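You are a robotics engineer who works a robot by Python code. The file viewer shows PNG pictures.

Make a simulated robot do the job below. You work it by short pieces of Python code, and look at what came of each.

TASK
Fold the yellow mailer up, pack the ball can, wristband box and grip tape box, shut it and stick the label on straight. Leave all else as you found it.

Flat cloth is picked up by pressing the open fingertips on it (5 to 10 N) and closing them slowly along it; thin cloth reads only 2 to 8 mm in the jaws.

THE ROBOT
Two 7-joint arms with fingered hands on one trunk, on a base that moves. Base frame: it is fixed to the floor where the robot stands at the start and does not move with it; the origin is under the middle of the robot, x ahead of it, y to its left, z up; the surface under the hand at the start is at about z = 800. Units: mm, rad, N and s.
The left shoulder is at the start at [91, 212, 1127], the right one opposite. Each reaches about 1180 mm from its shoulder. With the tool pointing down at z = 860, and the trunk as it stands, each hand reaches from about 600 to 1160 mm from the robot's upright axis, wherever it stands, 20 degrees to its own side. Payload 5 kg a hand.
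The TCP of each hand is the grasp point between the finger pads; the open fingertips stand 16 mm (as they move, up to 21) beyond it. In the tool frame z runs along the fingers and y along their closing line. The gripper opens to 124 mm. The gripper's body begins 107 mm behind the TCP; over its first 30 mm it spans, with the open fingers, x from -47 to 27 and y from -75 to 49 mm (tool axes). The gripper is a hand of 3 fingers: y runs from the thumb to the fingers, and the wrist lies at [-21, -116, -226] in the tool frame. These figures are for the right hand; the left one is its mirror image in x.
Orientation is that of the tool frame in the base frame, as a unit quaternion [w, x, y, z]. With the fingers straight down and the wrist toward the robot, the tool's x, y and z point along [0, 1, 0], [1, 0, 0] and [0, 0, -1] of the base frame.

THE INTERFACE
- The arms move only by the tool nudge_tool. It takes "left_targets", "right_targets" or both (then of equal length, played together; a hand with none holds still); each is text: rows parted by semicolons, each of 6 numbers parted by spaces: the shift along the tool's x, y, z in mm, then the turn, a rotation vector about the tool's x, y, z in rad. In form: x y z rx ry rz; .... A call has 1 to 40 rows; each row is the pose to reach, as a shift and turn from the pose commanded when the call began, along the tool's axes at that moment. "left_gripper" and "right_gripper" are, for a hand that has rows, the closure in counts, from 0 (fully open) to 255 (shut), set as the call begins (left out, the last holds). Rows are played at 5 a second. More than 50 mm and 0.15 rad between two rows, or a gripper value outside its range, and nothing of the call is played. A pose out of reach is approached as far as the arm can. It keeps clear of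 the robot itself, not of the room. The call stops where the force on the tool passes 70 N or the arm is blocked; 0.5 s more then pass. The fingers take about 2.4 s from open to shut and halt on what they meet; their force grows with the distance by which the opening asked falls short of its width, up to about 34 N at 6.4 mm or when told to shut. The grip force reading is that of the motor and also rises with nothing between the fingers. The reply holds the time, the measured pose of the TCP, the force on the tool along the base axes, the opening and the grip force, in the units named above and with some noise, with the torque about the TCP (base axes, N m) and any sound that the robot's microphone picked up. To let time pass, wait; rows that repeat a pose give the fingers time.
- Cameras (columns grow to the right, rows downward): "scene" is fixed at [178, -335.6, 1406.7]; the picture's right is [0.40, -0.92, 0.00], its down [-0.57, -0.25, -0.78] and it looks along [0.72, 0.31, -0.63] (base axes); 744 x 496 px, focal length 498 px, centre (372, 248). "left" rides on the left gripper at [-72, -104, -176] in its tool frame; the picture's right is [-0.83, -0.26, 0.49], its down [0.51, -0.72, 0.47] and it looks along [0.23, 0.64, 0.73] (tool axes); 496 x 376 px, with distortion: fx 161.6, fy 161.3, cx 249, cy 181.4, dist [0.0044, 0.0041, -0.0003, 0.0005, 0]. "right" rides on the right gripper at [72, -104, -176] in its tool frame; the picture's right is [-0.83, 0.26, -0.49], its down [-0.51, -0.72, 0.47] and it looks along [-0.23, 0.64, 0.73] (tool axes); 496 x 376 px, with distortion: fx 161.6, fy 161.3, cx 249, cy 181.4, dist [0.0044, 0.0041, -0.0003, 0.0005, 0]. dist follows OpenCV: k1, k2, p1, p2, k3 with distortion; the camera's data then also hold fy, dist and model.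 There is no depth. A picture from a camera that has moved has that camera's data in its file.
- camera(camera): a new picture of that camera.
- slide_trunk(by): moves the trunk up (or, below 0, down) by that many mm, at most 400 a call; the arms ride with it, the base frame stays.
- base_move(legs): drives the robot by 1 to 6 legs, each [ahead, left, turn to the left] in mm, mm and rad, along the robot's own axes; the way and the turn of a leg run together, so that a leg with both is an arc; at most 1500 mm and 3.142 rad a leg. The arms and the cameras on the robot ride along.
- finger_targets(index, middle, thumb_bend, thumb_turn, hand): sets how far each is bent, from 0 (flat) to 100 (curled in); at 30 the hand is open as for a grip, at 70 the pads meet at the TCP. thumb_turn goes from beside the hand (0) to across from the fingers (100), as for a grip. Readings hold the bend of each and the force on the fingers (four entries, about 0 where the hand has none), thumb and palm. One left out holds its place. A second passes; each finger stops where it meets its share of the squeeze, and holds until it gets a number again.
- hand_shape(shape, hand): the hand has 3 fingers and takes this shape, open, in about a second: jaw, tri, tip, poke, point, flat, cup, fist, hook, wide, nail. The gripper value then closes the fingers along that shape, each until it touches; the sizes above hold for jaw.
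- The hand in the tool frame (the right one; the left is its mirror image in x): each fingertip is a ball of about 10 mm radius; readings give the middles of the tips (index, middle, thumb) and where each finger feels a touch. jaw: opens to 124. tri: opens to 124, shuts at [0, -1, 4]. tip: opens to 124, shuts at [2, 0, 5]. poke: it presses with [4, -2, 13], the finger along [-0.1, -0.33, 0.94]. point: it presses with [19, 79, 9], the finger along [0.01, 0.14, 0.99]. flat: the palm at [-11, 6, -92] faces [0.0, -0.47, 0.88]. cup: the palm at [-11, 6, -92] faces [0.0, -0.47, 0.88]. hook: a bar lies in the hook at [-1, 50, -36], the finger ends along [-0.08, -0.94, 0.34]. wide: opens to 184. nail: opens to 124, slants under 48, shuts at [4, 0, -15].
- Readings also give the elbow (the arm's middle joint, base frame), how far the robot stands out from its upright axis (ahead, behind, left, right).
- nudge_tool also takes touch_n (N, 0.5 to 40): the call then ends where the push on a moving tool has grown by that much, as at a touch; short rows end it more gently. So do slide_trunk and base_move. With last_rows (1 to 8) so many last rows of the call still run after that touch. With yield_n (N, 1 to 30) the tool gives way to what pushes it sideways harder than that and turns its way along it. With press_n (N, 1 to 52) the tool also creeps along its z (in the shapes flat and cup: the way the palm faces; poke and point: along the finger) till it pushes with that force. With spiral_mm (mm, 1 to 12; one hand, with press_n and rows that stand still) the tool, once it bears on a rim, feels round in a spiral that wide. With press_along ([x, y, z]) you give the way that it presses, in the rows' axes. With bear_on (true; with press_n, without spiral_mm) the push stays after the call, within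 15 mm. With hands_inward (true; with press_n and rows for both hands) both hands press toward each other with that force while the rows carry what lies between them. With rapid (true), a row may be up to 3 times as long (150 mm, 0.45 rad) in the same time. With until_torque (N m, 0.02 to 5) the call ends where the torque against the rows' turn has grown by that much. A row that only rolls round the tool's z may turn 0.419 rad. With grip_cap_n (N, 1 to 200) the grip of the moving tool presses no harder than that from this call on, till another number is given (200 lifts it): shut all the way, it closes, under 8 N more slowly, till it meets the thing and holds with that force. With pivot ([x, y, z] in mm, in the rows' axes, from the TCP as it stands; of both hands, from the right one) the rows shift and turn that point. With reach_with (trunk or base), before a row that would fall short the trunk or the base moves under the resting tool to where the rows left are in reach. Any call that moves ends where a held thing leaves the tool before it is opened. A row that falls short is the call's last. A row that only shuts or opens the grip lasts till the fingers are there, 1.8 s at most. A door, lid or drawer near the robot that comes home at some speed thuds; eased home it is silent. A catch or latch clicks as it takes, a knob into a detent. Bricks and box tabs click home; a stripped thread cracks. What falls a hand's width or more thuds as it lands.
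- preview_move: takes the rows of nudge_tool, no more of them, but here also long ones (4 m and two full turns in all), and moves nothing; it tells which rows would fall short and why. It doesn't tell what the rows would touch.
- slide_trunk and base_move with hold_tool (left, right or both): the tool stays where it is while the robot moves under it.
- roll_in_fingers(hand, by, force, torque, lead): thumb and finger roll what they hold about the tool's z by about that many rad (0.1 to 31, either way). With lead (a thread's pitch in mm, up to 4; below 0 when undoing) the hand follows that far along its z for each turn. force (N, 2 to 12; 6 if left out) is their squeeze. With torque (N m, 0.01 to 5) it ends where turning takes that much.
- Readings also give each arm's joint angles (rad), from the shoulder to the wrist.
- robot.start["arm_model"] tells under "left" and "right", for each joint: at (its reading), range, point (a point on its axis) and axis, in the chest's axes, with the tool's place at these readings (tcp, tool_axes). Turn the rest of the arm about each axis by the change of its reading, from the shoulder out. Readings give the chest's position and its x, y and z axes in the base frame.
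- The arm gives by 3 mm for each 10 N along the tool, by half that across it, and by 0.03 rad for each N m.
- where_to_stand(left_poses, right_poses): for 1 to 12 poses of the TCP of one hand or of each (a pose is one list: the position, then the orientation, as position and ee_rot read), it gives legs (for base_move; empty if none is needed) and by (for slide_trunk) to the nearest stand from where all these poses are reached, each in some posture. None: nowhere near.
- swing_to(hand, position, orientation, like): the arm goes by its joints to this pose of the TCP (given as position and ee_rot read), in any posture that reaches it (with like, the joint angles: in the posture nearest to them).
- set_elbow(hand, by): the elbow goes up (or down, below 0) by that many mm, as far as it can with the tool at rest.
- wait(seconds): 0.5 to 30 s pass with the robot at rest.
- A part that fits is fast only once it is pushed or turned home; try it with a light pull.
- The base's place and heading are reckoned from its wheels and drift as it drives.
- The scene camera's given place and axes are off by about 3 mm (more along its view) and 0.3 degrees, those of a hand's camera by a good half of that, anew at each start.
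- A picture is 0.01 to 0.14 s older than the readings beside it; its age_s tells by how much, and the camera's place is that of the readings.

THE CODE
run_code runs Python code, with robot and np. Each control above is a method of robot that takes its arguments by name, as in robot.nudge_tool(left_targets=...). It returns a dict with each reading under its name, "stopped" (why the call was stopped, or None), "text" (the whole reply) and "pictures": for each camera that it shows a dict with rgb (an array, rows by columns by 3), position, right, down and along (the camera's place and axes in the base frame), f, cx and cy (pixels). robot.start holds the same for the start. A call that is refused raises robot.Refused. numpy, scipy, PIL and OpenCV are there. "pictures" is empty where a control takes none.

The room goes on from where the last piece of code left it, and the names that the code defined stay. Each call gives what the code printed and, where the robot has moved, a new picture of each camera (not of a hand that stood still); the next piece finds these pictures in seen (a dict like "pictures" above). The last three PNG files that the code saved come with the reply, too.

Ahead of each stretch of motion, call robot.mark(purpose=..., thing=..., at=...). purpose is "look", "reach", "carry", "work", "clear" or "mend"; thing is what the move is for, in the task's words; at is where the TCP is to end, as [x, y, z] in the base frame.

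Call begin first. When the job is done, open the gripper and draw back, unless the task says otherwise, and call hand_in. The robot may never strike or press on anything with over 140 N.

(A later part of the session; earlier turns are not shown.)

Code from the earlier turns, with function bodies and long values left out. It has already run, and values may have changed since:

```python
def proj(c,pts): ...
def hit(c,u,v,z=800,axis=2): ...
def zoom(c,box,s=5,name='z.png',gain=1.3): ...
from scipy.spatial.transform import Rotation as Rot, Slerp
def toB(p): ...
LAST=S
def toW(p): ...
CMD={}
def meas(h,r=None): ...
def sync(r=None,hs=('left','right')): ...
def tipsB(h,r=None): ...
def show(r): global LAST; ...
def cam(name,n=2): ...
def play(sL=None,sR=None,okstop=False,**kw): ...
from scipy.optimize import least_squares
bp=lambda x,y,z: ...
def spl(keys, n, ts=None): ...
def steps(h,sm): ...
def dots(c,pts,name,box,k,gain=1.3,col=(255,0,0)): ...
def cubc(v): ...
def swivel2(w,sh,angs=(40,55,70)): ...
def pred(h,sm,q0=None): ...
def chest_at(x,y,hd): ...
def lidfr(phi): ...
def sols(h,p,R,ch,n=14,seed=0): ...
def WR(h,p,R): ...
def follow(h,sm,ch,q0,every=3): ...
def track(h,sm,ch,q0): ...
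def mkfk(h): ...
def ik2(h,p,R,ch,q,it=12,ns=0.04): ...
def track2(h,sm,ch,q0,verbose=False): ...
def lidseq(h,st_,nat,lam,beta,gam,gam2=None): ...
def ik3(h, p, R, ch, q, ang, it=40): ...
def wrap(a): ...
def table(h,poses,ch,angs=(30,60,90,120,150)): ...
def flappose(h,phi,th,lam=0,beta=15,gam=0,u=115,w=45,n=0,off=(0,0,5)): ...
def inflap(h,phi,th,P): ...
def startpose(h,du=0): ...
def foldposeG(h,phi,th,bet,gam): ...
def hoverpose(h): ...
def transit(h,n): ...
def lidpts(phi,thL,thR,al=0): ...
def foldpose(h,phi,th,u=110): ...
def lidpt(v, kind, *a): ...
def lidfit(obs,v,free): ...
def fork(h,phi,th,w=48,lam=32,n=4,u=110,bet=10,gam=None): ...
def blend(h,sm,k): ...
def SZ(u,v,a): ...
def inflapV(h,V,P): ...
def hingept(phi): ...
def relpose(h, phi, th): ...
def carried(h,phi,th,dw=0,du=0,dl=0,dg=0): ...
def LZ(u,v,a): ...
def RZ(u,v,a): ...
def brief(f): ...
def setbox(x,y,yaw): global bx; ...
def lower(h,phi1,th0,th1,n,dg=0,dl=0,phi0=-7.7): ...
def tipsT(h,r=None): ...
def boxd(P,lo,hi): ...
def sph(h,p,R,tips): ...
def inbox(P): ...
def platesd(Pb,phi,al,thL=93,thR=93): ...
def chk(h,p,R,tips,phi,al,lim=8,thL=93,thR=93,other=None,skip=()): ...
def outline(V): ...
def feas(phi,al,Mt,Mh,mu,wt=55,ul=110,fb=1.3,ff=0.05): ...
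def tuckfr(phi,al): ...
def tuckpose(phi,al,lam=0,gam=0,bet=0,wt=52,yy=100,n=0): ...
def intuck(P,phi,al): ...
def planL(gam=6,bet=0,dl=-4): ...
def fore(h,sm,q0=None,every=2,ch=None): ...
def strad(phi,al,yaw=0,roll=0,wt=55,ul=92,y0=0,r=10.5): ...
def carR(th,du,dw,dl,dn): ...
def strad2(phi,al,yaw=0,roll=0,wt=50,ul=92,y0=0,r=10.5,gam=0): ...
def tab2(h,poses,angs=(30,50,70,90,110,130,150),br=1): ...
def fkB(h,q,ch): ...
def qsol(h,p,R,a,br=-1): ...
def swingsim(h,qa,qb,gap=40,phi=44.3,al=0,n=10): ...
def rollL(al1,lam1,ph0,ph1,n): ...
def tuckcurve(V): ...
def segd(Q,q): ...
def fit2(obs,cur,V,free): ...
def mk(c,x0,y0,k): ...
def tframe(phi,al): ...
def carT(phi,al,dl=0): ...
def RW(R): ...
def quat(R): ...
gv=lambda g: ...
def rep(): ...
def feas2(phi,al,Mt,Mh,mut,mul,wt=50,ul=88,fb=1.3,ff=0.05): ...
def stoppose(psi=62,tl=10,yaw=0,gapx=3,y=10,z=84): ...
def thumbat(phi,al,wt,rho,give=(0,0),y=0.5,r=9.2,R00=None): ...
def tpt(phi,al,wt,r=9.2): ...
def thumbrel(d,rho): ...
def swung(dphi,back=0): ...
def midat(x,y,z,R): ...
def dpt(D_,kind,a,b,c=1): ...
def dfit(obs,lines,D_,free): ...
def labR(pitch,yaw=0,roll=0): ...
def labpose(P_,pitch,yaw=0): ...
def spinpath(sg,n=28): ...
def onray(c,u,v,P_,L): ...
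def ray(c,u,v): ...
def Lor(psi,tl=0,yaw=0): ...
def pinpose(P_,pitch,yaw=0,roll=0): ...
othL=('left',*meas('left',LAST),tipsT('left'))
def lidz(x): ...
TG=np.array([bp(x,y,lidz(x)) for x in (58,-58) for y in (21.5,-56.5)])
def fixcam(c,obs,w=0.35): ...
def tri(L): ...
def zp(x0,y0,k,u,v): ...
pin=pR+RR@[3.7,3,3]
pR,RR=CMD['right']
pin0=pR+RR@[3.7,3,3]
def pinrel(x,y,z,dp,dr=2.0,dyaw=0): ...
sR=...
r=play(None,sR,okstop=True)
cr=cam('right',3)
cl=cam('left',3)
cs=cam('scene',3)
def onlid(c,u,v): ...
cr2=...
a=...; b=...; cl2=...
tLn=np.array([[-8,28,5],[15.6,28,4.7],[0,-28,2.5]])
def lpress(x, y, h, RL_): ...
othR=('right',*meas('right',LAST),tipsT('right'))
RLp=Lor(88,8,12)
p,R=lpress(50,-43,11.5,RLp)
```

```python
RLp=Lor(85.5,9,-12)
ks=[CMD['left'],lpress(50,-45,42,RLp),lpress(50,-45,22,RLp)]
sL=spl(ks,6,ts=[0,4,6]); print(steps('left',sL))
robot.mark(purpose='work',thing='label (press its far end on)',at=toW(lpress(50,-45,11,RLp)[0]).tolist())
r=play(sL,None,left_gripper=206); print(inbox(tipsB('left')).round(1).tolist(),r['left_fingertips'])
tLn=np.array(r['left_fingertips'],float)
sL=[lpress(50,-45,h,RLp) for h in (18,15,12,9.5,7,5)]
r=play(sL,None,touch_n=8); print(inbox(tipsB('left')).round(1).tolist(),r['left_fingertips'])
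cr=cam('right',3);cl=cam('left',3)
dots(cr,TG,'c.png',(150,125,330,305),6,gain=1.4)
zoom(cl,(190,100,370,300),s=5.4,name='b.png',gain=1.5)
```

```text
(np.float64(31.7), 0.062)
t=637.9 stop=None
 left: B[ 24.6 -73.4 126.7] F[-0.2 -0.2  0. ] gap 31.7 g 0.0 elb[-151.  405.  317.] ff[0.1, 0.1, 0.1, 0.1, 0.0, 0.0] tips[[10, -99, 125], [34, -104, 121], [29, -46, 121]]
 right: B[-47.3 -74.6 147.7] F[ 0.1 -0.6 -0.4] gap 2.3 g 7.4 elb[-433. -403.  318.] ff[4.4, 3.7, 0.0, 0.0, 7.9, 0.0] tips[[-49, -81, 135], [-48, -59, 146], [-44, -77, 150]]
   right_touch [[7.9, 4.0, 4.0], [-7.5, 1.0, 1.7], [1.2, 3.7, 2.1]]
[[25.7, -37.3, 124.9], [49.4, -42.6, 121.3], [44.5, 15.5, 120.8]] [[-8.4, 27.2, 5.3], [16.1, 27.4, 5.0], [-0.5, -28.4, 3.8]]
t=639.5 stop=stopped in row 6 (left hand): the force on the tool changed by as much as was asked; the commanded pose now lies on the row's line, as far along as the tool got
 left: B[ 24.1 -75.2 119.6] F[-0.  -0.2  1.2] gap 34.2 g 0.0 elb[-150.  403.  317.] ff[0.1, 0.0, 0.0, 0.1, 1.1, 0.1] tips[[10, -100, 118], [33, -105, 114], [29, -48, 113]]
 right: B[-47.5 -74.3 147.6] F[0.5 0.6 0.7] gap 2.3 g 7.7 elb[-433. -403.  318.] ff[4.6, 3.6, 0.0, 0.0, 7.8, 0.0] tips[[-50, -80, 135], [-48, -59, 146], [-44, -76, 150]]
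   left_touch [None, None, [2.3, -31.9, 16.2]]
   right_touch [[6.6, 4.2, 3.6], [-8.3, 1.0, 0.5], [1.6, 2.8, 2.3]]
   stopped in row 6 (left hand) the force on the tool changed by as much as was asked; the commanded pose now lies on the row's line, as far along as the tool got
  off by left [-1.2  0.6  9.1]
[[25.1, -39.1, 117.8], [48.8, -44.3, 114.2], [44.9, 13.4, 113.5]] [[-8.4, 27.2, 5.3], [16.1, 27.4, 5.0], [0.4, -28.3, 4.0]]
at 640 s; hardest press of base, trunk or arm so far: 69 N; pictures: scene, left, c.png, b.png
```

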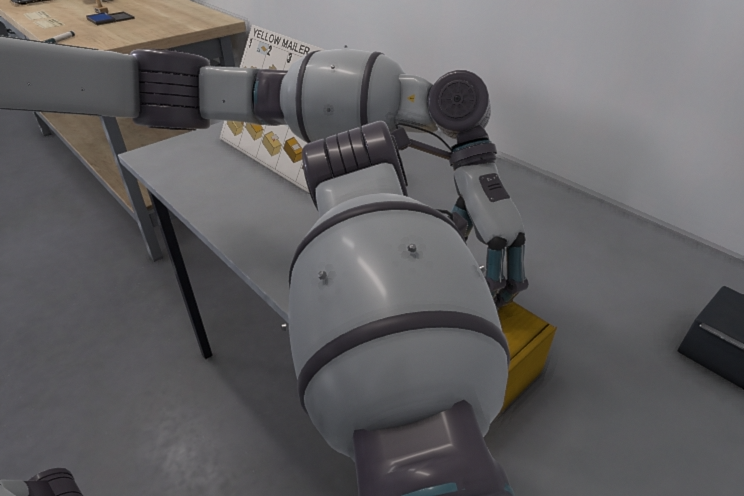

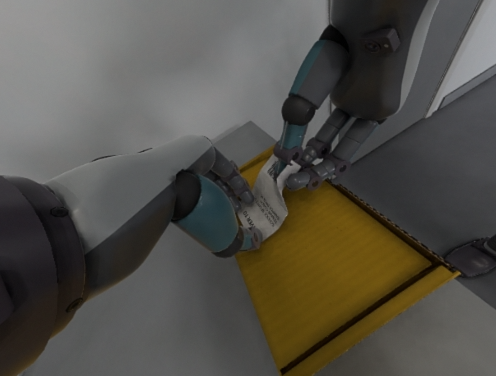

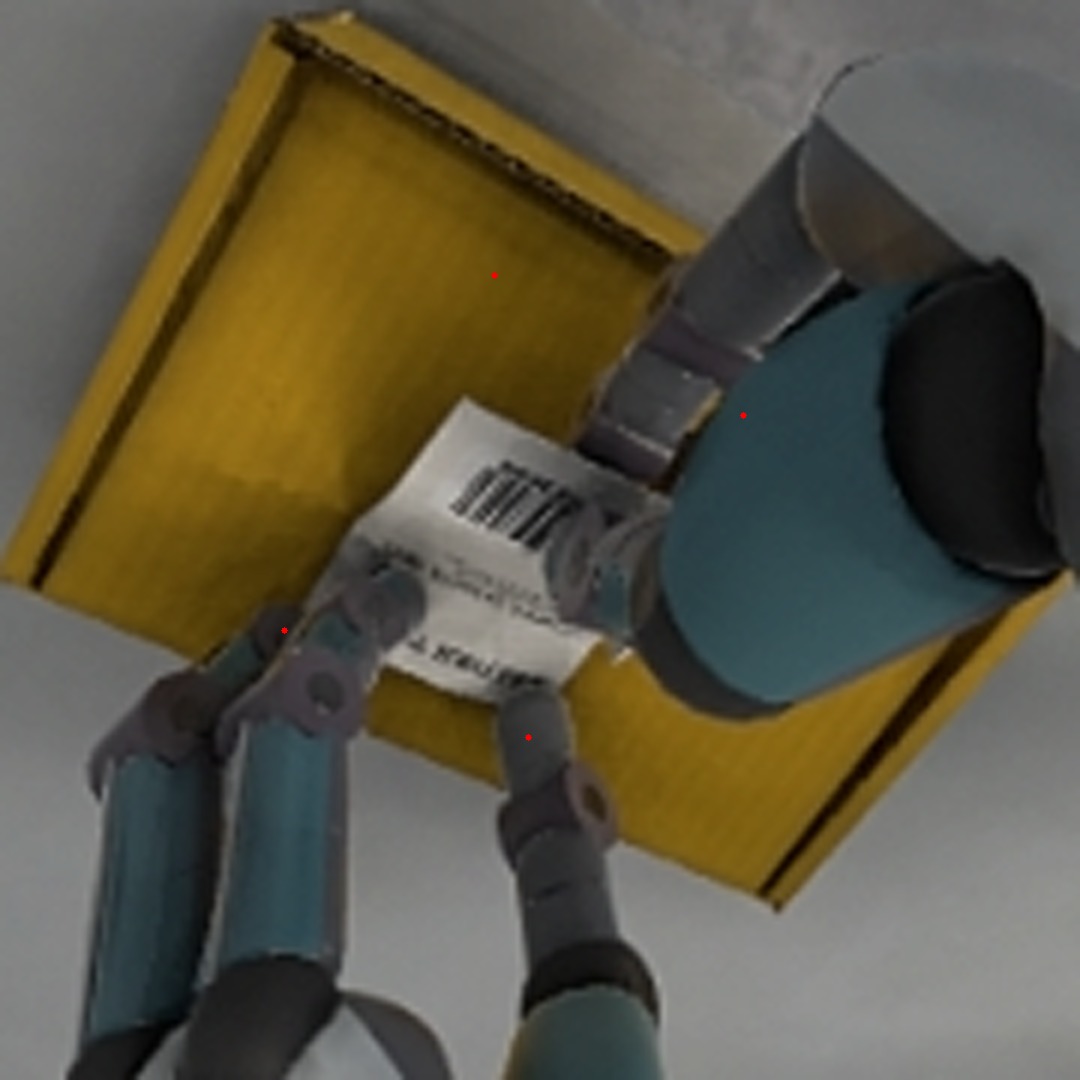

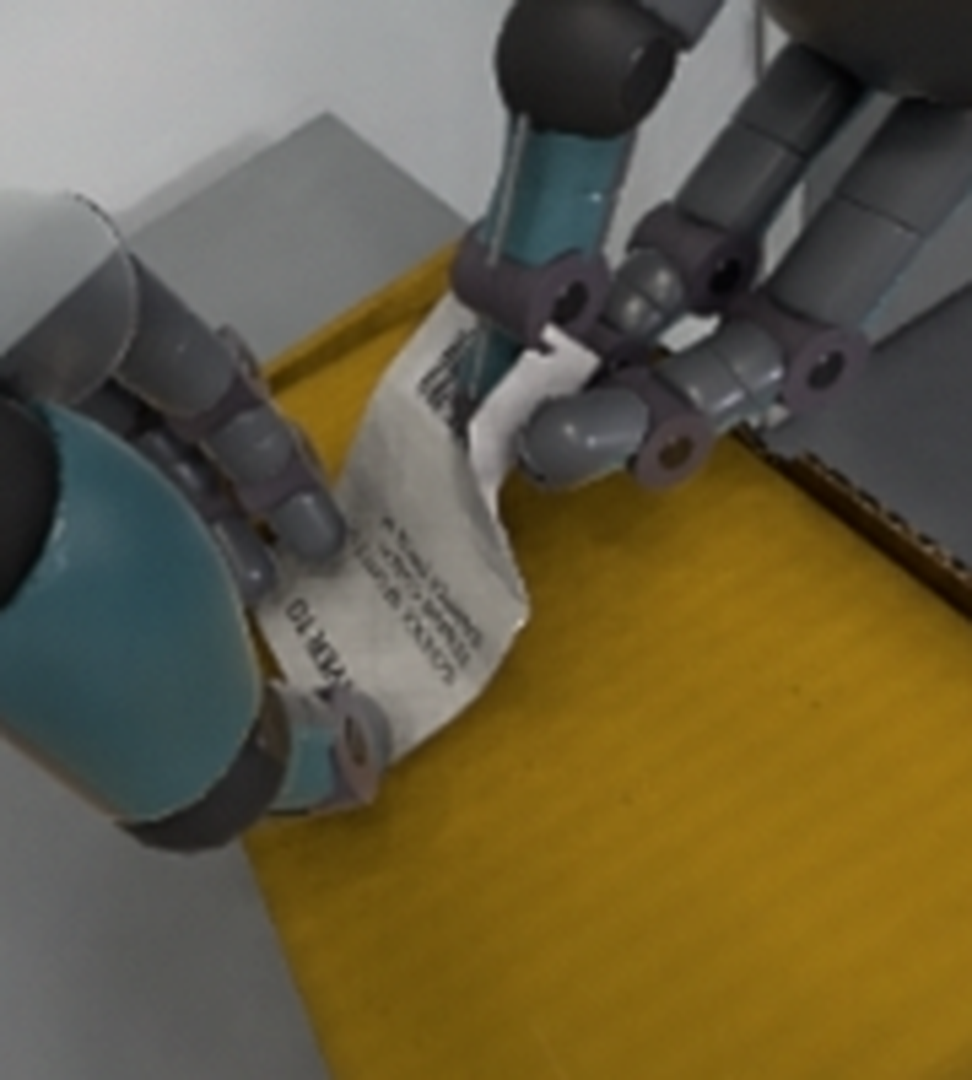

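```python
sync(LAST,['left']); pL,RL=CMD['left']
r=play([(pL+[0,0,-2],RL),(pL+[0,0,-3.5],RL)],None); print(inbox(tipsB('left')).round(1).tolist())
robot.mark(purpose='clear',thing='label',at=toW(np.array([-130,-80,165.])).tolist())
r=robot.finger_targets(index=68,middle=67,thumb_bend=60,hand='right'); show(r); print(r['right_fingertips'])
cr=cam('right',1);cr=cam('right',2);cl=cam('left',2)
dots(cr,TG,'c.png',(150,125,330,305),6,gain=1.4)
zoom(cl,(210,110,350,270),s=6.6,name='b.png',gain=1.5)
```

```text
t=640.4 stop=None
 left: B[ 23.6 -75.8 118.4] F[-0.6  1.4  7.4] gap 34.6 g 0.0 elb[-149.  401.  317.] ff[0.0, 0.0, 0.1, 0.0, 6.5, 0.1] tips[[9, -101, 117], [33, -106, 113], [27, -48, 113]]
 right: B[-46.1 -72.  146. ] F[ 1.1  0.  -0.7] gap 2.4 g 7.9 elb[-430. -404.  315.] ff[4.6, 3.6, 0.0, 0.0, 7.4, 0.1] tips[[-48, -78, 134], [-46, -56, 144], [-43, -74, 148]]
   left_touch [None, None, [1.4, -30.6, 16.3]]
   right_touch [[7.4, 4.7, 3.6], [-8.0, 2.1, 0.9], [1.1, 2.7, 2.3]]
[[24.6, -39.7, 116.5], [48.3, -45.0, 112.9], [42.6, 12.9, 113.1]]
t=641.7 stop=None
 left: B[ 24.7 -74.3 118.7] F[-1.1  0.   6.7] gap 33.2 g 0.0 elb[-149.  401.  317.] ff[0.0, 0.1, 0.0, 0.1, 6.8, 0.0] tips[[10, -99, 117], [34, -105, 113], [30, -47, 113]]
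 right: B[-46.1 -72.  146.1] F[ 0.8 -1.1 -1.9] gap 22.3 g 0.4 elb[-430. -404.  315.] ff[0.6, 0.0, 0.0, 0.0, 0.0, 0.0] tips[[-50, -81, 135], [-48, -55, 133], [-31, -73, 166]]
   left_mean force [-0.75, 0.77, 6.17]
   left_touch [None, None, [1.7, -32.0, 15.5]]
   right_mean force [1.12, -0.42, -1.33]
   right_touch [[9.1, 2.3, 6.4], None, None]
[[9.4, 11.1, 3.6], [-16.6, 12.1, 5.7], [0.1, -25.2, 1.7]]
at 642 s; hardest press of base, trunk or arm so far: 69 N; pictures: scene, right, c.png, b.png
```

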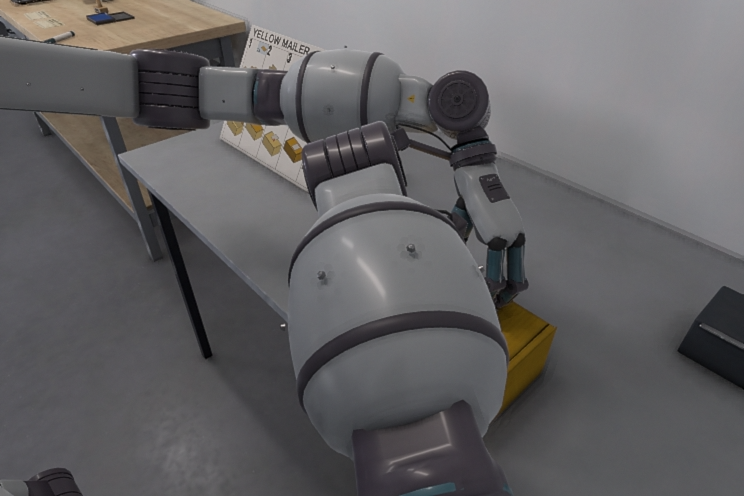

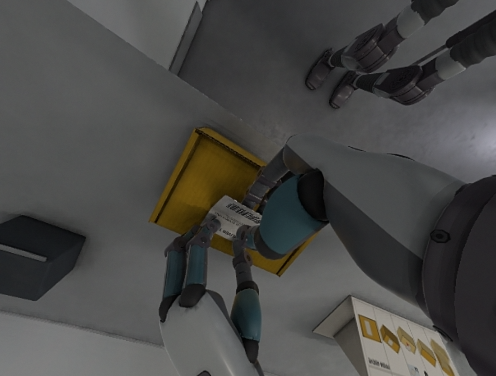

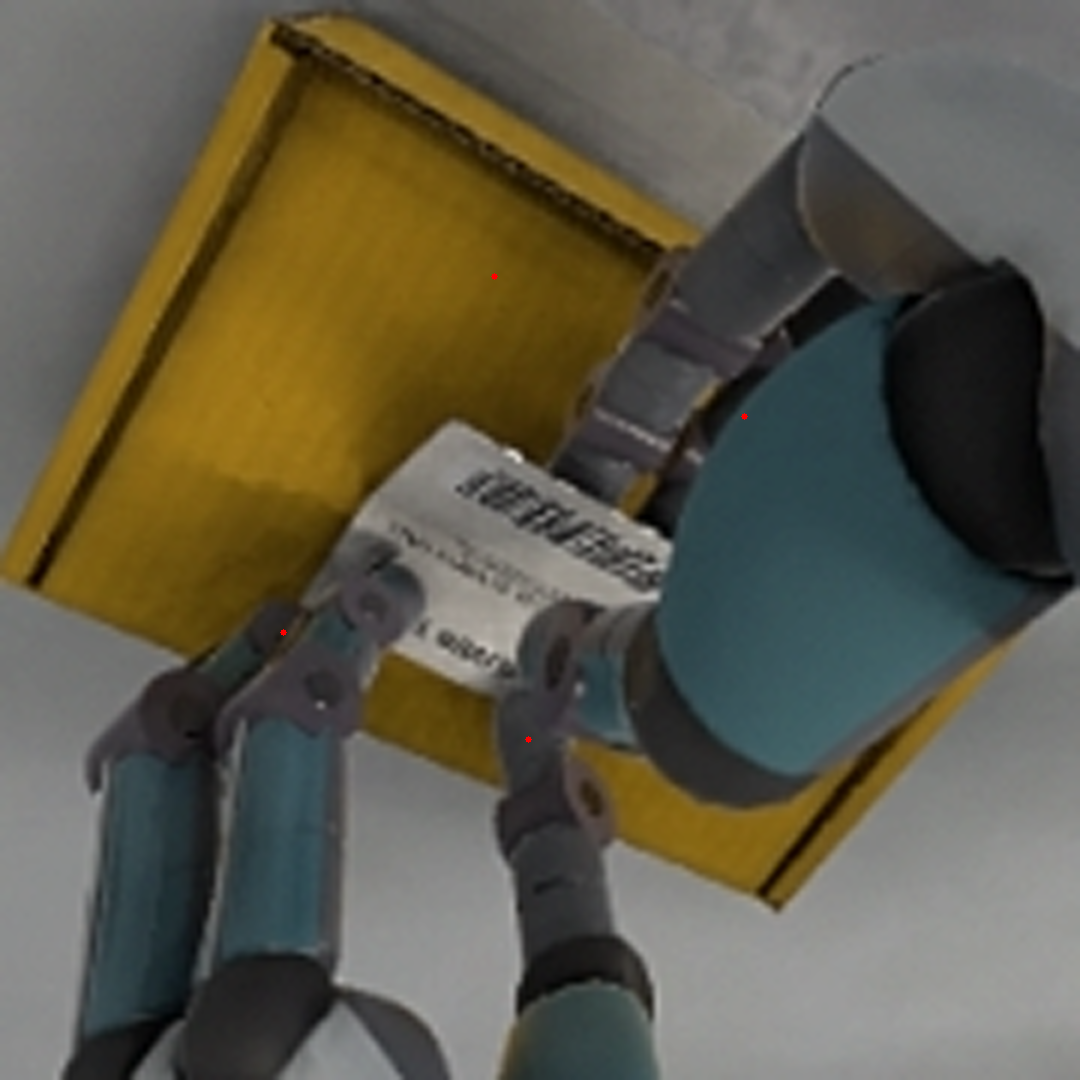

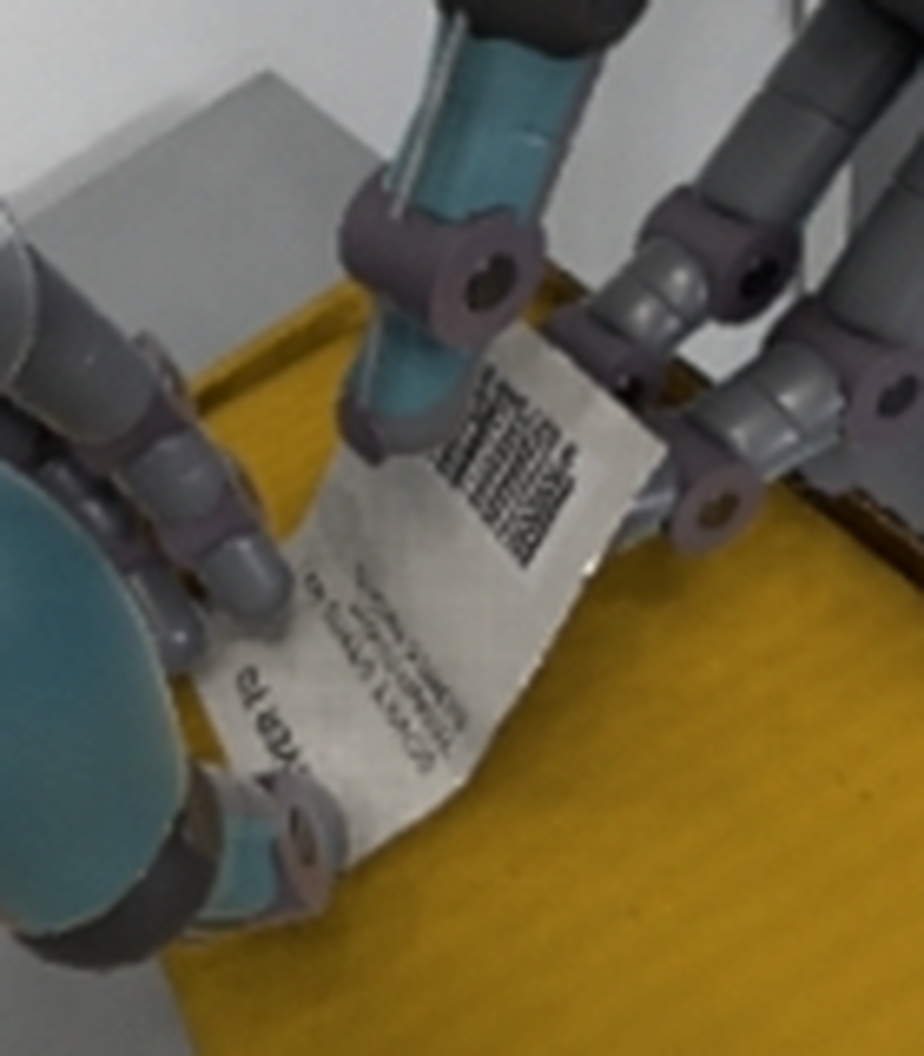

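```python
pLc,RLc=CMD['left']; piv=pLc+RLc@tLn[2]
RLp=Lor(88,4,-12); eL=(piv-RLp@tLn[2]+[0,0,-0.7],RLp)
sL=spl([CMD['left'],eL],3); 
sync(LAST,['right']); pR,RR=CMD['right']
sR=[(pR,RR)]*2+[(pR+[-dx,0,dz],RR) for dx,dz in ((3,-1),(8,-2.5),(14,-4),(21,-5),(29,-5),(37,-4),(43,-2))]
sL=sL+[sL[-1]]*(len(sR)-3)
print(chk('right',*sR[5],tipsT('right'),94,88,lim=25),chk('right',*sR[-1],tipsT('right'),94,88,lim=25),np.linalg.norm(WR('right',*sR[-1])-[-625,22,480]))
r=play(sL,sR,okstop=True); print(inbox(tipsB('left')).round(1).tolist(),inbox(tipsB('right')).round(1).tolist())
cr=cam('right',1);cr=cam('right',2);cl=cam('left',2)
dots(cr,TG,'c.png',(140,125,320,305),6,gain=1.4)
dots(cl,TG,'b.png',(210,110,380,280),6,gain=1.5)
```

```text
['front:mid 6', 'lid:mid 16', 'tuck:mid 17'] ['front:mid 16'] 436.14884360989896
t=644.8 stop=None
 left: B[ 22.4 -76.5 116.4] F[-1.4  0.9  5.9] gap 33.1 g 0.0 elb[-149.  416.  322.] ff[0.0, 0.1, 0.1, 0.0, 5.9, 0.1] tips[[8, -101, 113], [32, -107, 111], [28, -48, 112]]
 right: B[-89.6 -72.6 143.7] F[ 0.7 -0.2  0. ] gap 21.7 g 0.1 elb[-456. -417.  330.] ff[0.0, 0.0, 0.1, 0.1, 0.0, 0.1] tips[[-93, -82, 133], [-93, -57, 129], [-72, -73, 164]]
   left_touch [None, None, [7.3, -30.8, 15.8]]
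[[23.6, -40.3, 112.7], [47.5, -45.6, 111.2], [43.4, 13.1, 111.7]] [[-77.6, -20.2, 133.0], [-77.1, 5.0, 129.3], [-56.1, -11.7, 163.6]]
at 645 s; hardest press of base, trunk or arm so far: 69 N; pictures: scene, right, left, c.png, b.png
```

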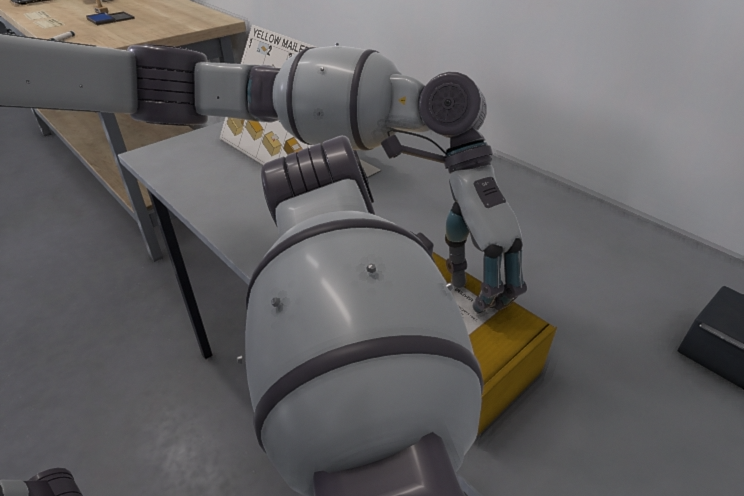

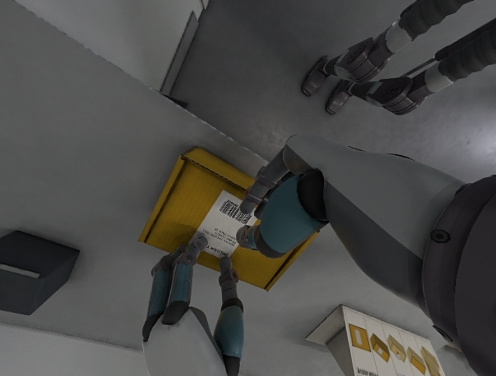

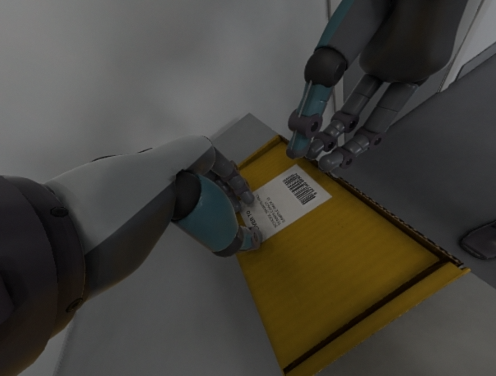

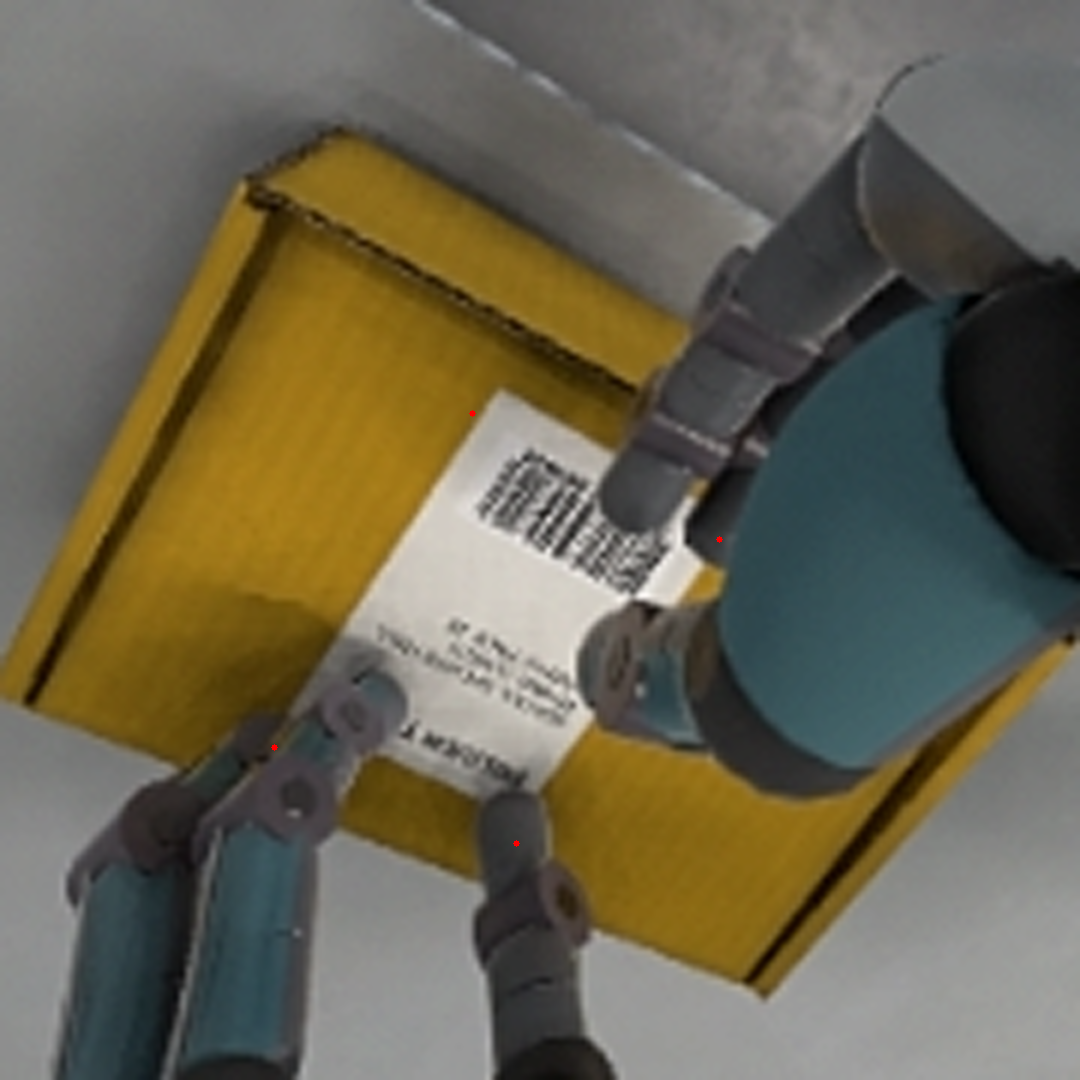

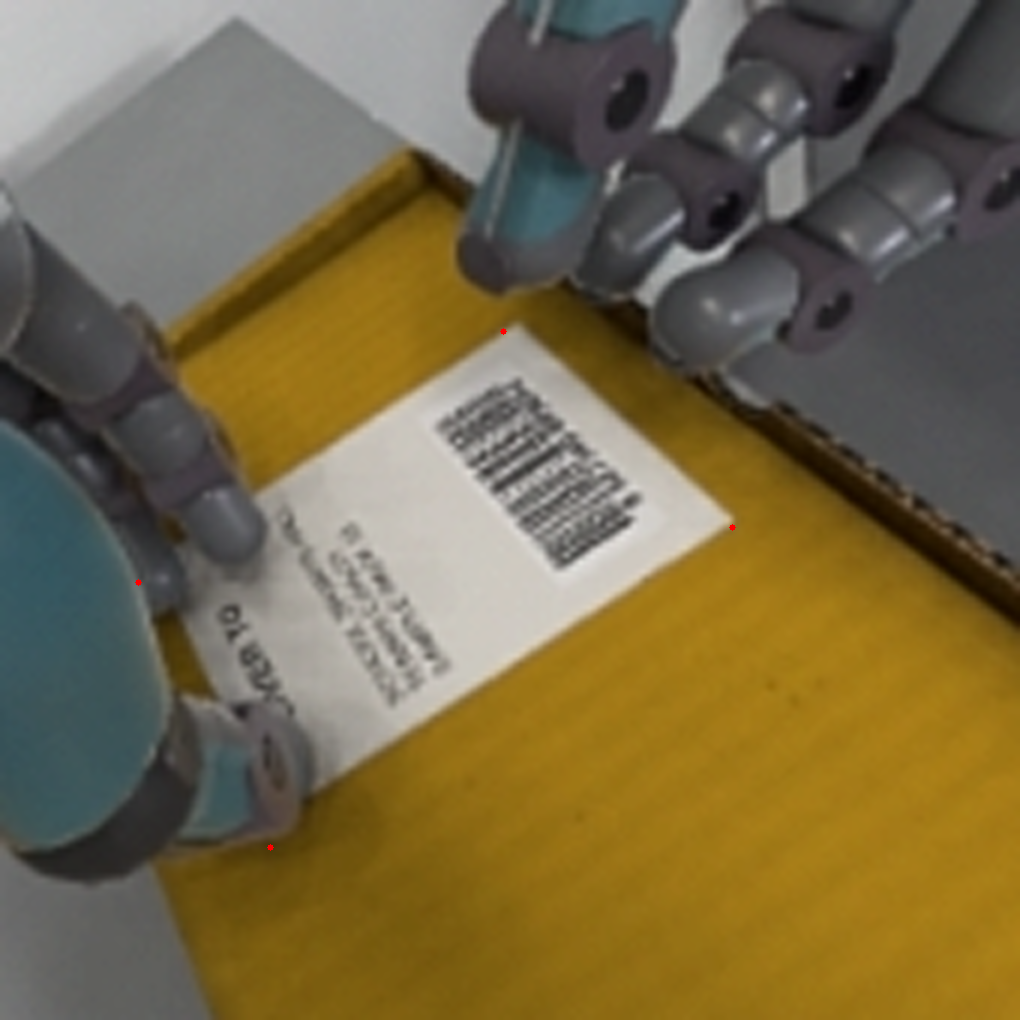

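```python
import inspect
for n in ['play','spl','steps','blend','chk','fore','Lor','lpress','labR','cam','show']:
    print('-----',n)
    try: brief(globals()[n])
    except Exception as e: print(e)
cs=cam('scene'); cl=cam('left'); cr=cam('right')
from PIL import Image
for nm,c in [('s',cs),('l',cl),('r',cr)]:
    Image.fromarray(np.clip(c['rgb'],0,255).astype(np.uint8)).resize((c['rgb'].shape[1]*2,c['rgb'].shape[0]*2),Image.LANCZOS).save(nm+'.png')
```

```text
----- play
play (sL=None, sR=None, okstop=False, **kw) : 'left' sL b_tuple2 'right' sR b_tuple2 b_tuple2 get_iter h v swap b_map0 swap get_iter for_iter unpack_sequenc =>h, v; v pj_if_not_none jump_backward h, v map_add jump_backward end_for pop_top =>sm; =>h; =>v; sm get_iter h swap b_map0 swap get_iter for_iter =>h, h; '_targets' {+} rows h, sm h [] call2 map_add jump_backward end_for pop_top =>a; =>h; robot .preview_move () b_map0 a dict_merge call_function_ =>pv; 'every row is in reach' pv 'text' [] contains_op pj_if_false print pv 'text' [] call1 pop_top Halt 'not in reach' call1 raise_varargs robot .nudge_tool () b_map0 a dict_merge kw dict_merge call_function_ =>r; show r call1 pop_top sm get_iter for_iter =>h; meas h, r call2 0 [] sm, h [] -1 [] 0 [] {-} =>e; np .linalg .norm|self e call1 3 compare_opbool(>) pj_if_false print '  off by' h, e .round|self 1 call1 call3 pop_top r 'stopped' [] to_bool pj_if_true 'press_n' kw contains_op pj_if_true 'yield_n' kw contains_op pj_if_false sync r, h b_list1 call2 pop_top jump_backward sm, h [] -1 [] CMD h =>; jump_backward end_for pop_top r 'stopped' [] to_bool pj_if_false okstop to_bool pj_if_true 'touch_n' kw contains_op pj_if_false Halt str r 'stopped' [] call1 call1 raise_varargs r return_value swap pop_top swap =>v; =>h; reraise swap pop_top swap =>h; reraise

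----- spl
spl (keys, n, ts=None) : 0 ('PchipInterpolator', 'CubicSp import_name import_from =>PchipInterpolator; import_from =>CubicSpline; pop_top 0 ('RotationSpline',) import_name import_from =>RotationSpline; pop_top np .array|self keys get_iter k swap b_list0 swap get_iter for_iter =>k, k; 0 [] list_append jump_backward end_for pop_top swap =>k; float call2 =>Ps; Rot .from_matrix|self np .array|self keys get_iter k swap b_list0 swap get_iter for_iter =>k, k; 1 [] list_append jump_backward end_for pop_top swap =>k; call1 call1 =>Rs; ts pj_if_not_none range len keys call1 1 {-} call1 get_iter i swap b_list0 swap get_iter for_iter =>i; max np .linalg .norm|self Ps, i 1 {+} [] Ps, i [] {-} call1 45 {/} Rs, i [] .inv|self call0 Rs, i 1 {+} [] {*} .magnitude|self call0 0.13 {/} 0.001 call3 list_append jump_backward end_for pop_top =>d; =>i; np .concatenate|self 0 b_list1 np .cumsum|self d call1 b_list2 call1 =>ts; np .array|self ts float call2 =>ts; n pj_if_not_none int np .ceil|self ts -1 [] 1.12 {*} call1 call1 =>n; np .linspace|self ts 0 [] ts -1 [] n 1 {+} call3 1 None binary_slice =>t; PchipInterpolator ts, Ps call2 t call1 =>Pp; Slerp ts, Rs call2 t call1 .as_matrix|self call0 =>Rr; range n call1 get_iter i swap b_list0 swap get_iter for_iter =>i, Pp; i [] Rr, i [] b_tuple2 list_append jump_backward end_for pop_top swap =>i; return_value swap pop_top swap =>k; reraise swap pop_top swap =>k; reraise swap pop_top swap =>i; reraise swap pop_top swap =>i; reraise

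----- steps
steps (h, sm) : CMD h [] b_list1 list sm call1 {+} =>pr; round max pr b_tuple1 <code object <genexpr> at 0x7f make_function set_function_a range len sm call1 call1 get_iter call0 call1 1 call2 round max pr b_tuple1 <code object <genexpr> at 0x7f make_function set_function_a range len sm call1 call1 get_iter call0 call1 3 call2 b_tuple2 return_value

----- blend
blend (h, sm, k) : Rot .from_matrix|self CMD h [] 1 [] sm 0 [] 1 [] .T {@} call1 .as_rotvec|self call0 =>dR; b_list0 =>out; enumerate sm call1 get_iter for_iter unpack_sequenc =>i; unpack_sequenc =>p, R; max 0 1 i 1 {+} k {/} {-} call2 =>a, out; .append|self p Rot .from_rotvec|self dR, a {*} call1 .as_matrix|self call0 R {@} b_tuple2 call1 pop_top jump_backward end_for pop_top out return_value

----- chk
chk (h, p, R, tips, phi, al, lim=8, thL=93, thR=93, other=None, skip=()) : sph h, p R, tips call4 unpack_sequenc =>nm, P_; =>r_; inbox P_ call1 =>Pb; WALLS .items|self call0 get_iter k v swap b_map0 swap get_iter for_iter unpack_sequenc =>k; =>v; k boxd Pb b_list1 v list_extend call_intrinsic call_function_ map_add jump_backward end_for pop_top =>D_; =>k; =>v; D_ .update|self platesd Pb, phi al, thL thR call5 call1 pop_top boxd P_ (-142, -520, -30) (567, 900, 0) call3 D_ 'table' =>; other pj_if_none sph other call_function_ unpack_sequenc =>nm2; =>P2; =>r2; np .linalg .norm|self P_ None None b_slice2 None b_tuple2 [] P2 None [] {-} 2 ('axis',) call_kw r2 None [] {-} .min|self 1 call1 D_ 'hand' =>; b_list0 =>o; D_ .items|self call0 get_iter for_iter unpack_sequenc =>k; =>d; k, skip contains_op pj_if_false jump_backward d r_ {-} =>d; d .min|self call0 lim compare_opbool(<) pj_if_true jump_backward o .append|self '%s:%s %.0f' k, nm int d .argmin|self call0 call1 [] d .min|self call0 b_tuple3 {%} call1 pop_top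 jump_backward end_for pop_top o return_value swap pop_top swap =>v; =>k; reraise

----- fore
fore (h, sm, q0=None, every=2, ch=None) : ch copy to_bool pj_if_true pop_top chest call0 =>ch; np .array|self q0 pj_if_not_none LAST h '_joint angles' {+} [] jump_forward q0 float call2 =>q; b_list0 =>out; enumerate sm call1 get_iter for_iter unpack_sequenc =>i; unpack_sequenc =>p, R; ik2 h, p R, ch q 20 ('it',) call_kw unpack_sequenc =>q, e; =>JJ; np .array|self JJ 3 [] call1 =>E; WR h, p R call3 =>W; np .linspace|self 0 1 25 call3 None None b_slice2 None b_tuple2 [] =>t, E; W, E {-} t {*} {+} =>Q; boxd Q (-142, -520, -30) (567, 900, 0) call3 .min|self call0 74 {-} =>d; i, every {%} 0 compare_opbool(==) pj_if_true i len sm call1 1 {-} compare_opbool(==) pj_if_true jump_backward print i 'e' round e 1 call2 np .round|self q 2 call2 'E' E .round|self call0 'W' W .round|self call0 'table' round d call1 call10 pop_top jump_backward end_for pop_top q return_value

----- Lor
Lor (psi, tl=0, yaw=0) : np .radians|self psi call1 =>ps_; np .array|self 0 np .cos|self ps_ call1 unary_negative np .sin|self ps_ call1 unary_negative b_list3 call1 =>zt; np .array|self b_list0 (1.0, 0, 0) list_extend call1 =>xt; Rot .from_euler|self 'z' yaw True ('degrees',) call_kw .as_matrix|self call0 Rot .from_euler|self 'y' tl True ('degrees',) call_kw .as_matrix|self call0 {@} np .column_stack|self xt np .cross|self zt, xt call2 zt b_list3 call1 {@} return_value

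----- lpress
lpress (x, y, h, RL_) : bp x, y lidz x call1 h {+} call3 RL_ tLn 1 [] {@} {-} RL_ b_tuple2 return_value

----- labR
labR (pitch, yaw=0, roll=0) : np .column_stack|self b_list0 (0, -1, 0) list_extend b_list0 (0, 0, -1) list_extend b_list0 (1, 0, 0.0) list_extend b_list3 call1 =>R; Rot .from_euler|self 'y' pitch True ('degrees',) call_kw .as_matrix|self call0 Rot .from_euler|self 'z' yaw True ('degrees',) call_kw .as_matrix|self call0 {@} Rot .from_euler|self 'x' roll True ('degrees',) call_kw .as_matrix|self call0 {@} R {@} return_value

----- cam
cam (name, n=2) : avgcam name, n call2 =>c; name 'scene' compare_opbool(==) pj_if_false b_map0 SCB dict_update 'rgb' c 'rgb' [] b_map1 dict_update return_value camB c call1 return_value

----- show
show (r) : r =>LAST; 't=' r 'clock' [] format_simple ' stop=' r 'stopped' [] format_simple b_string4 =>s; ('left', 'right') get_iter for_iter =>h; s '\n ' h format_simple ': B' toB r, h '_position' {+} [] call1 .round|self 1 call1 format_simple ' F' BR .T np .array|self r, h '_force' {+} [] call1 {@} .round|self 1 call1 format_simple ' gap ' r, h '_finger_gap' {+} [] format_simple ' g ' r, h '_gripper_force' {+} [] format_simple ' elb' toB r, h '_elbow' {+} [] call1 .round|self call0 format_simple ' ff' r, h '_finger forces' {+} [] format_simple ' tips' tipsB h, r call2 .round|self call0 .astype|self int call1 .tolist|self call0 format_simple b_string16 {+=} =>s; jump_backward end_for pop_top print s call1 pop_top r get_iter for_iter =>k; k S contains_op pj_if_true jump_backward k .startswith|self ('hardest', 'stops so') call1 to_bool pj_if_false jump_backward 'joints allow' k contains_op pj_if_true jump_backward print '  ' k, r k [] call3 pop_top jump_backward end_for pop_top return_const
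at 645 s; hardest press of base, trunk or arm so far: 69 N; pictures: s.png, l.png, r.png
```

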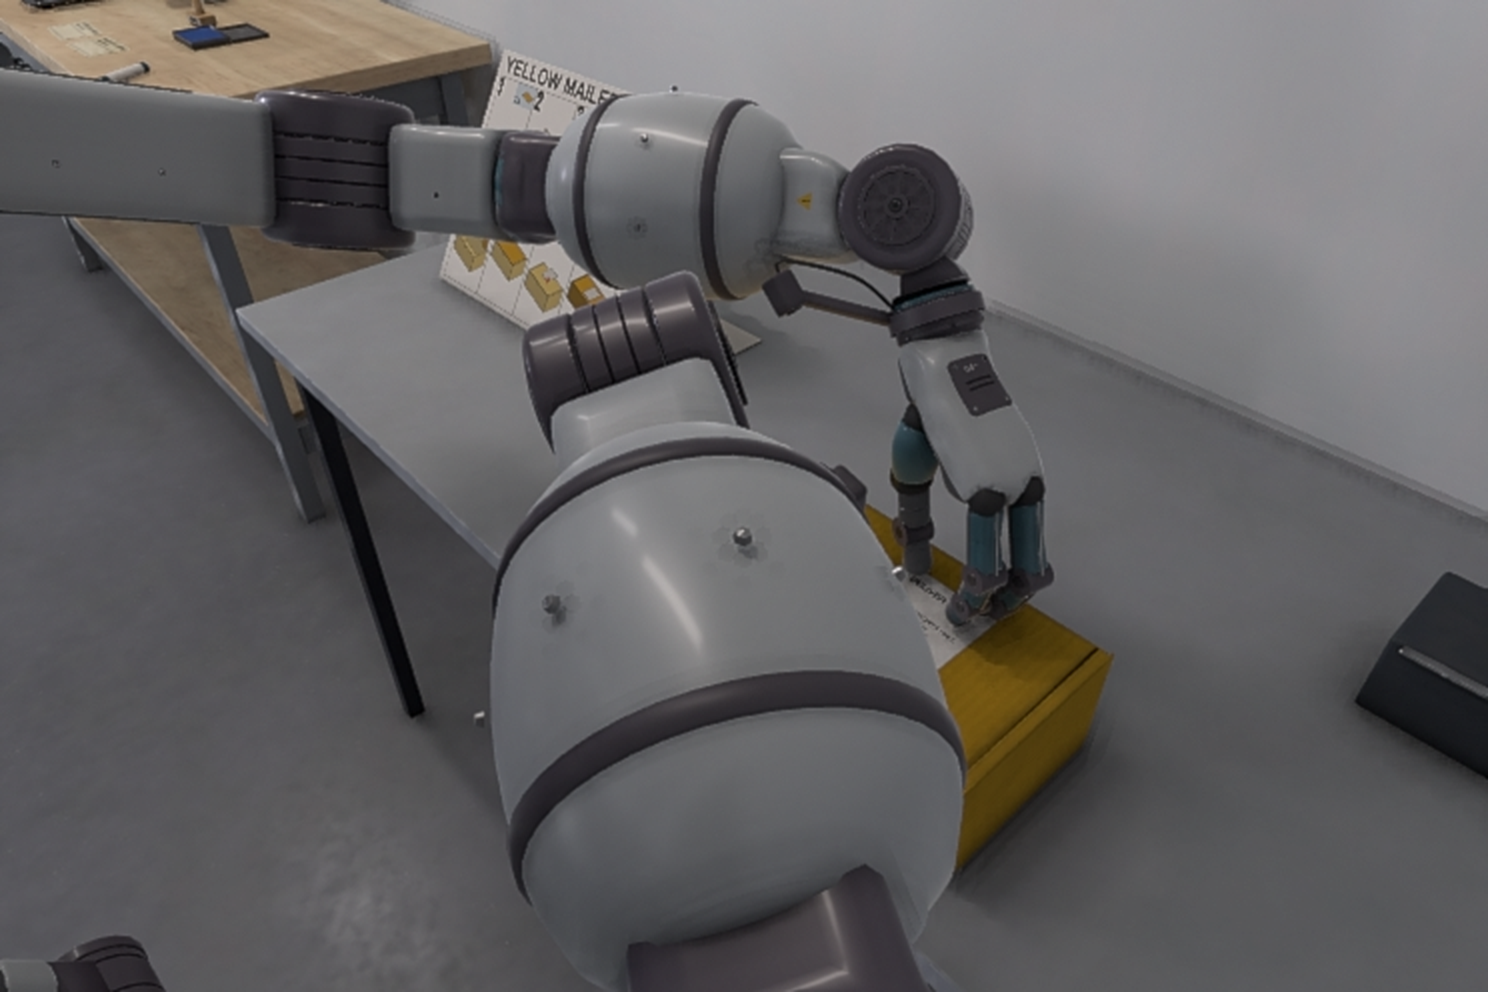

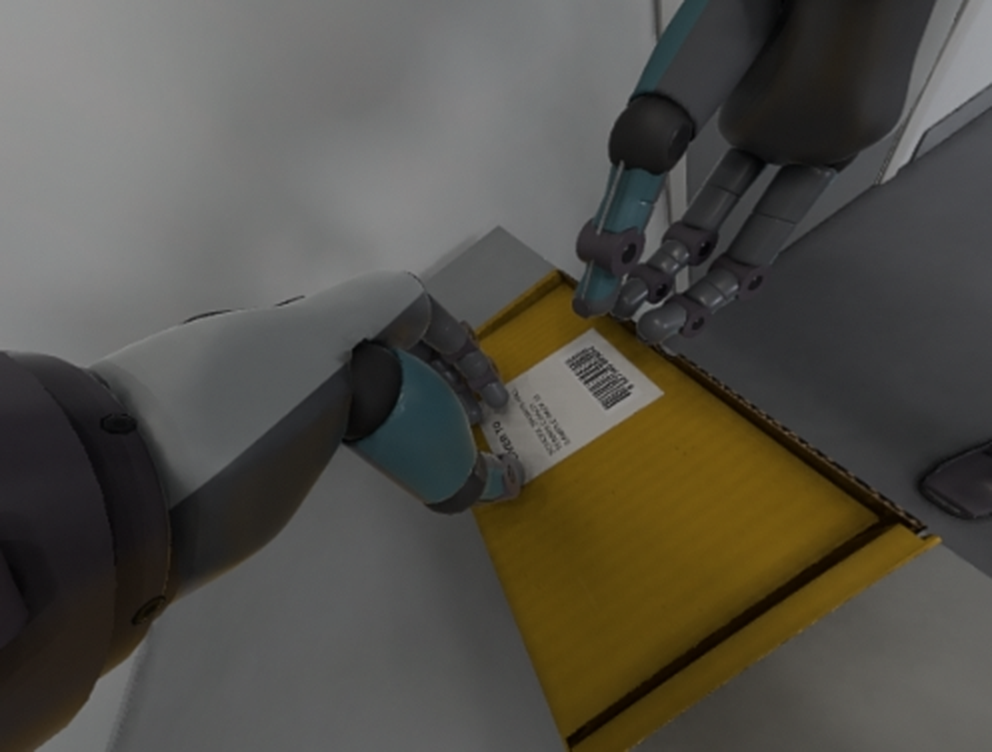

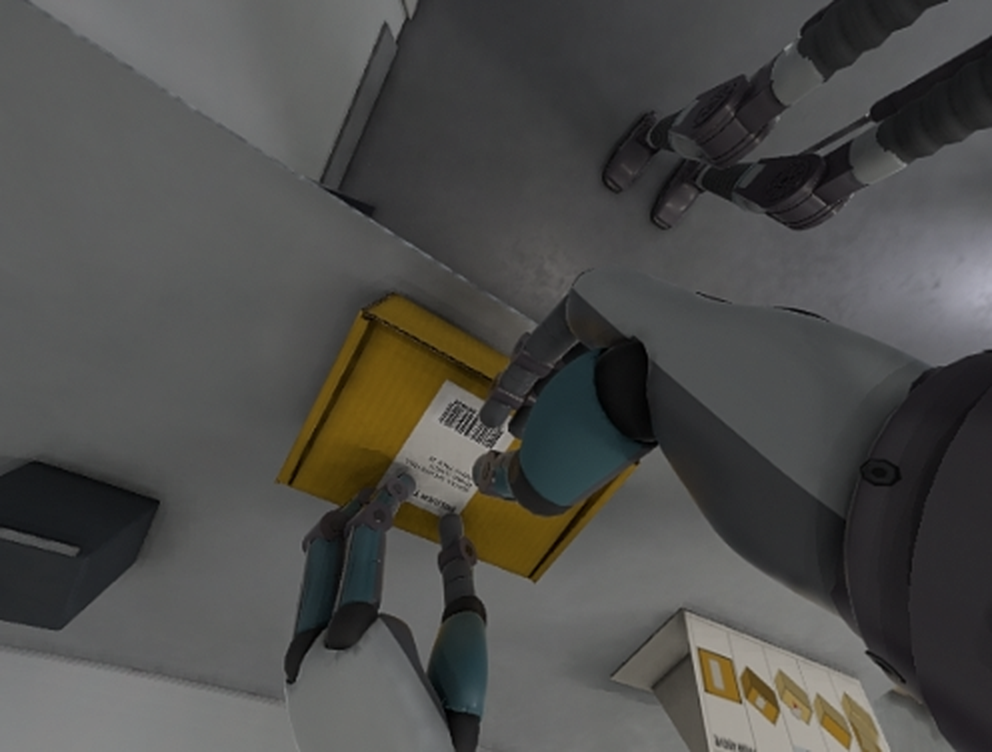

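```python
p0,R0=CMD['right']
print(meas('right'))
print(toB(LAST['right_elbow']))
for tgt,Rg in [((-60,-250,215),labR(38,0,0)),((-50,-260,220),labR(40,-8,0))]:
    keys=[(p0,R0),(p0+np.array([2,-25,22.]),R0),(np.array(tgt,float),Rg)]
    sm=spl(keys,8)
    print(steps('right',sm))
    fore('right',sm,every=1)
    tR=tipsT('right'); tL=tipsT('left')
    for p,R in sm:
        print(p.round(), chk('right',p,R,tR,94,88,25,other=('left',*CMD['left'],tL)), round(np.linalg.norm(WR('right',p,R)-np.array([-625,22,480]))))
```

```text
(array([-89.61902236, -72.61693291, 143.7       ]), array([[-0.02938158, -0.56262132,  0.82619245],
       [-0.99945543,  0.02895544, -0.01582516],
       [-0.01501919, -0.8262075 , -0.56316569]]))
[-456.46317985 -417.13277307  330.3       ]
(np.float64(26.9), 0.011)
0 e 0.0 [ 1.14  1.25 -0.88  2.37  1.03 -1.48 -2.08] E [-466. -428.  358.] W [-209.  -69.  385.] table 317
1 e 0.0 [ 1.19  1.31 -0.9   2.36  1.09 -1.44 -2.12] E [-478. -437.  382.] W [-205.  -89.  397.] table 328
2 e 0.0 [ 1.23  1.36 -0.92  2.34  1.15 -1.41 -2.17] E [-491. -443.  402.] W [-200. -110.  409.] table 339
3 e 0.0 [ 1.26  1.4  -0.93  2.32  1.2  -1.39 -2.22] E [-504. -449.  419.] W [-195. -131.  420.] table 349
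4 e 0.0 [ 1.29  1.44 -0.94  2.28  1.25 -1.37 -2.29] E [-516. -452.  432.] W [-189. -154.  430.] table 358
5 e 0.0 [ 1.3   1.47 -0.95  2.25  1.29 -1.36 -2.35] E [-527. -455.  443.] W [-182. -178.  437.] table 365
6 e 0.0 [ 1.32  1.5  -0.95  2.2   1.33 -1.35 -2.42] E [-537. -457.  452.] W [-175. -203.  443.] table 370
7 e 0.0 [ 1.32  1.52 -0.96  2.15  1.36 -1.33 -2.49] E [-545. -458.  459.] W [-167. -229.  446.] table 372
[-88. -90. 161.] [] 437
[ -86. -110.  173.] [] 442
[ -83. -131.  184.] [] 450
[ -80. -152.  194.] [] 460
[ -76. -175.  202.] [] 473
[ -71. -199.  209.] [] 488
[ -66. -224.  213.] [] 505
[ -60. -250.  215.] [] 524
(np.float64(28.8), 0.024)
0 e 0.0 [ 1.14  1.26 -0.88  2.37  1.04 -1.47 -2.08] E [-467. -428.  360.] W [-208.  -70.  386.] table 317
1 e 0.0 [ 1.19  1.31 -0.91  2.36  1.09 -1.46 -2.11] E [-476. -436.  382.] W [-203.  -88.  399.] table 330
2 e 0.0 [ 1.25  1.34 -0.93  2.34  1.14 -1.46 -2.14] E [-484. -441.  399.] W [-196. -105.  412.] table 342
3 e 0.0 [ 1.3   1.37 -0.96  2.31  1.18 -1.46 -2.18] E [-492. -445.  413.] W [-188. -124.  424.] table 352
4 e 0.0 [ 1.34  1.4  -0.98  2.27  1.22 -1.47 -2.22] E [-499. -448.  425.] W [-179. -143.  434.] table 362
5 e 0.0 [ 1.38  1.42 -1.    2.23  1.25 -1.47 -2.27] E [-505. -450.  433.] W [-168. -163.  442.] table 369
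6 e 0.0 [ 1.41  1.44 -1.02  2.18  1.27 -1.48 -2.32] E [-510. -452.  440.] W [-157. -185.  448.] table 374
7 e 0.0 [ 1.44  1.45 -1.04  2.13  1.28 -1.49 -2.37] E [-513. -453.  444.] W [-145. -208.  451.] table 377
[-88. -91. 162.] [] 437
[ -85. -112.  175.] [] 443
[ -82. -135.  186.] [] 452
[ -77. -157.  197.] [] 464
[ -72. -181.  206.] [] 478
[ -66. -206.  213.] [] 494
[ -58. -233.  218.] [] 513
[ -50. -260.  220.] [] 533
at 645 s; hardest press of base, trunk or arm so far: 69 N; pictures: none, as the robot has not moved
```

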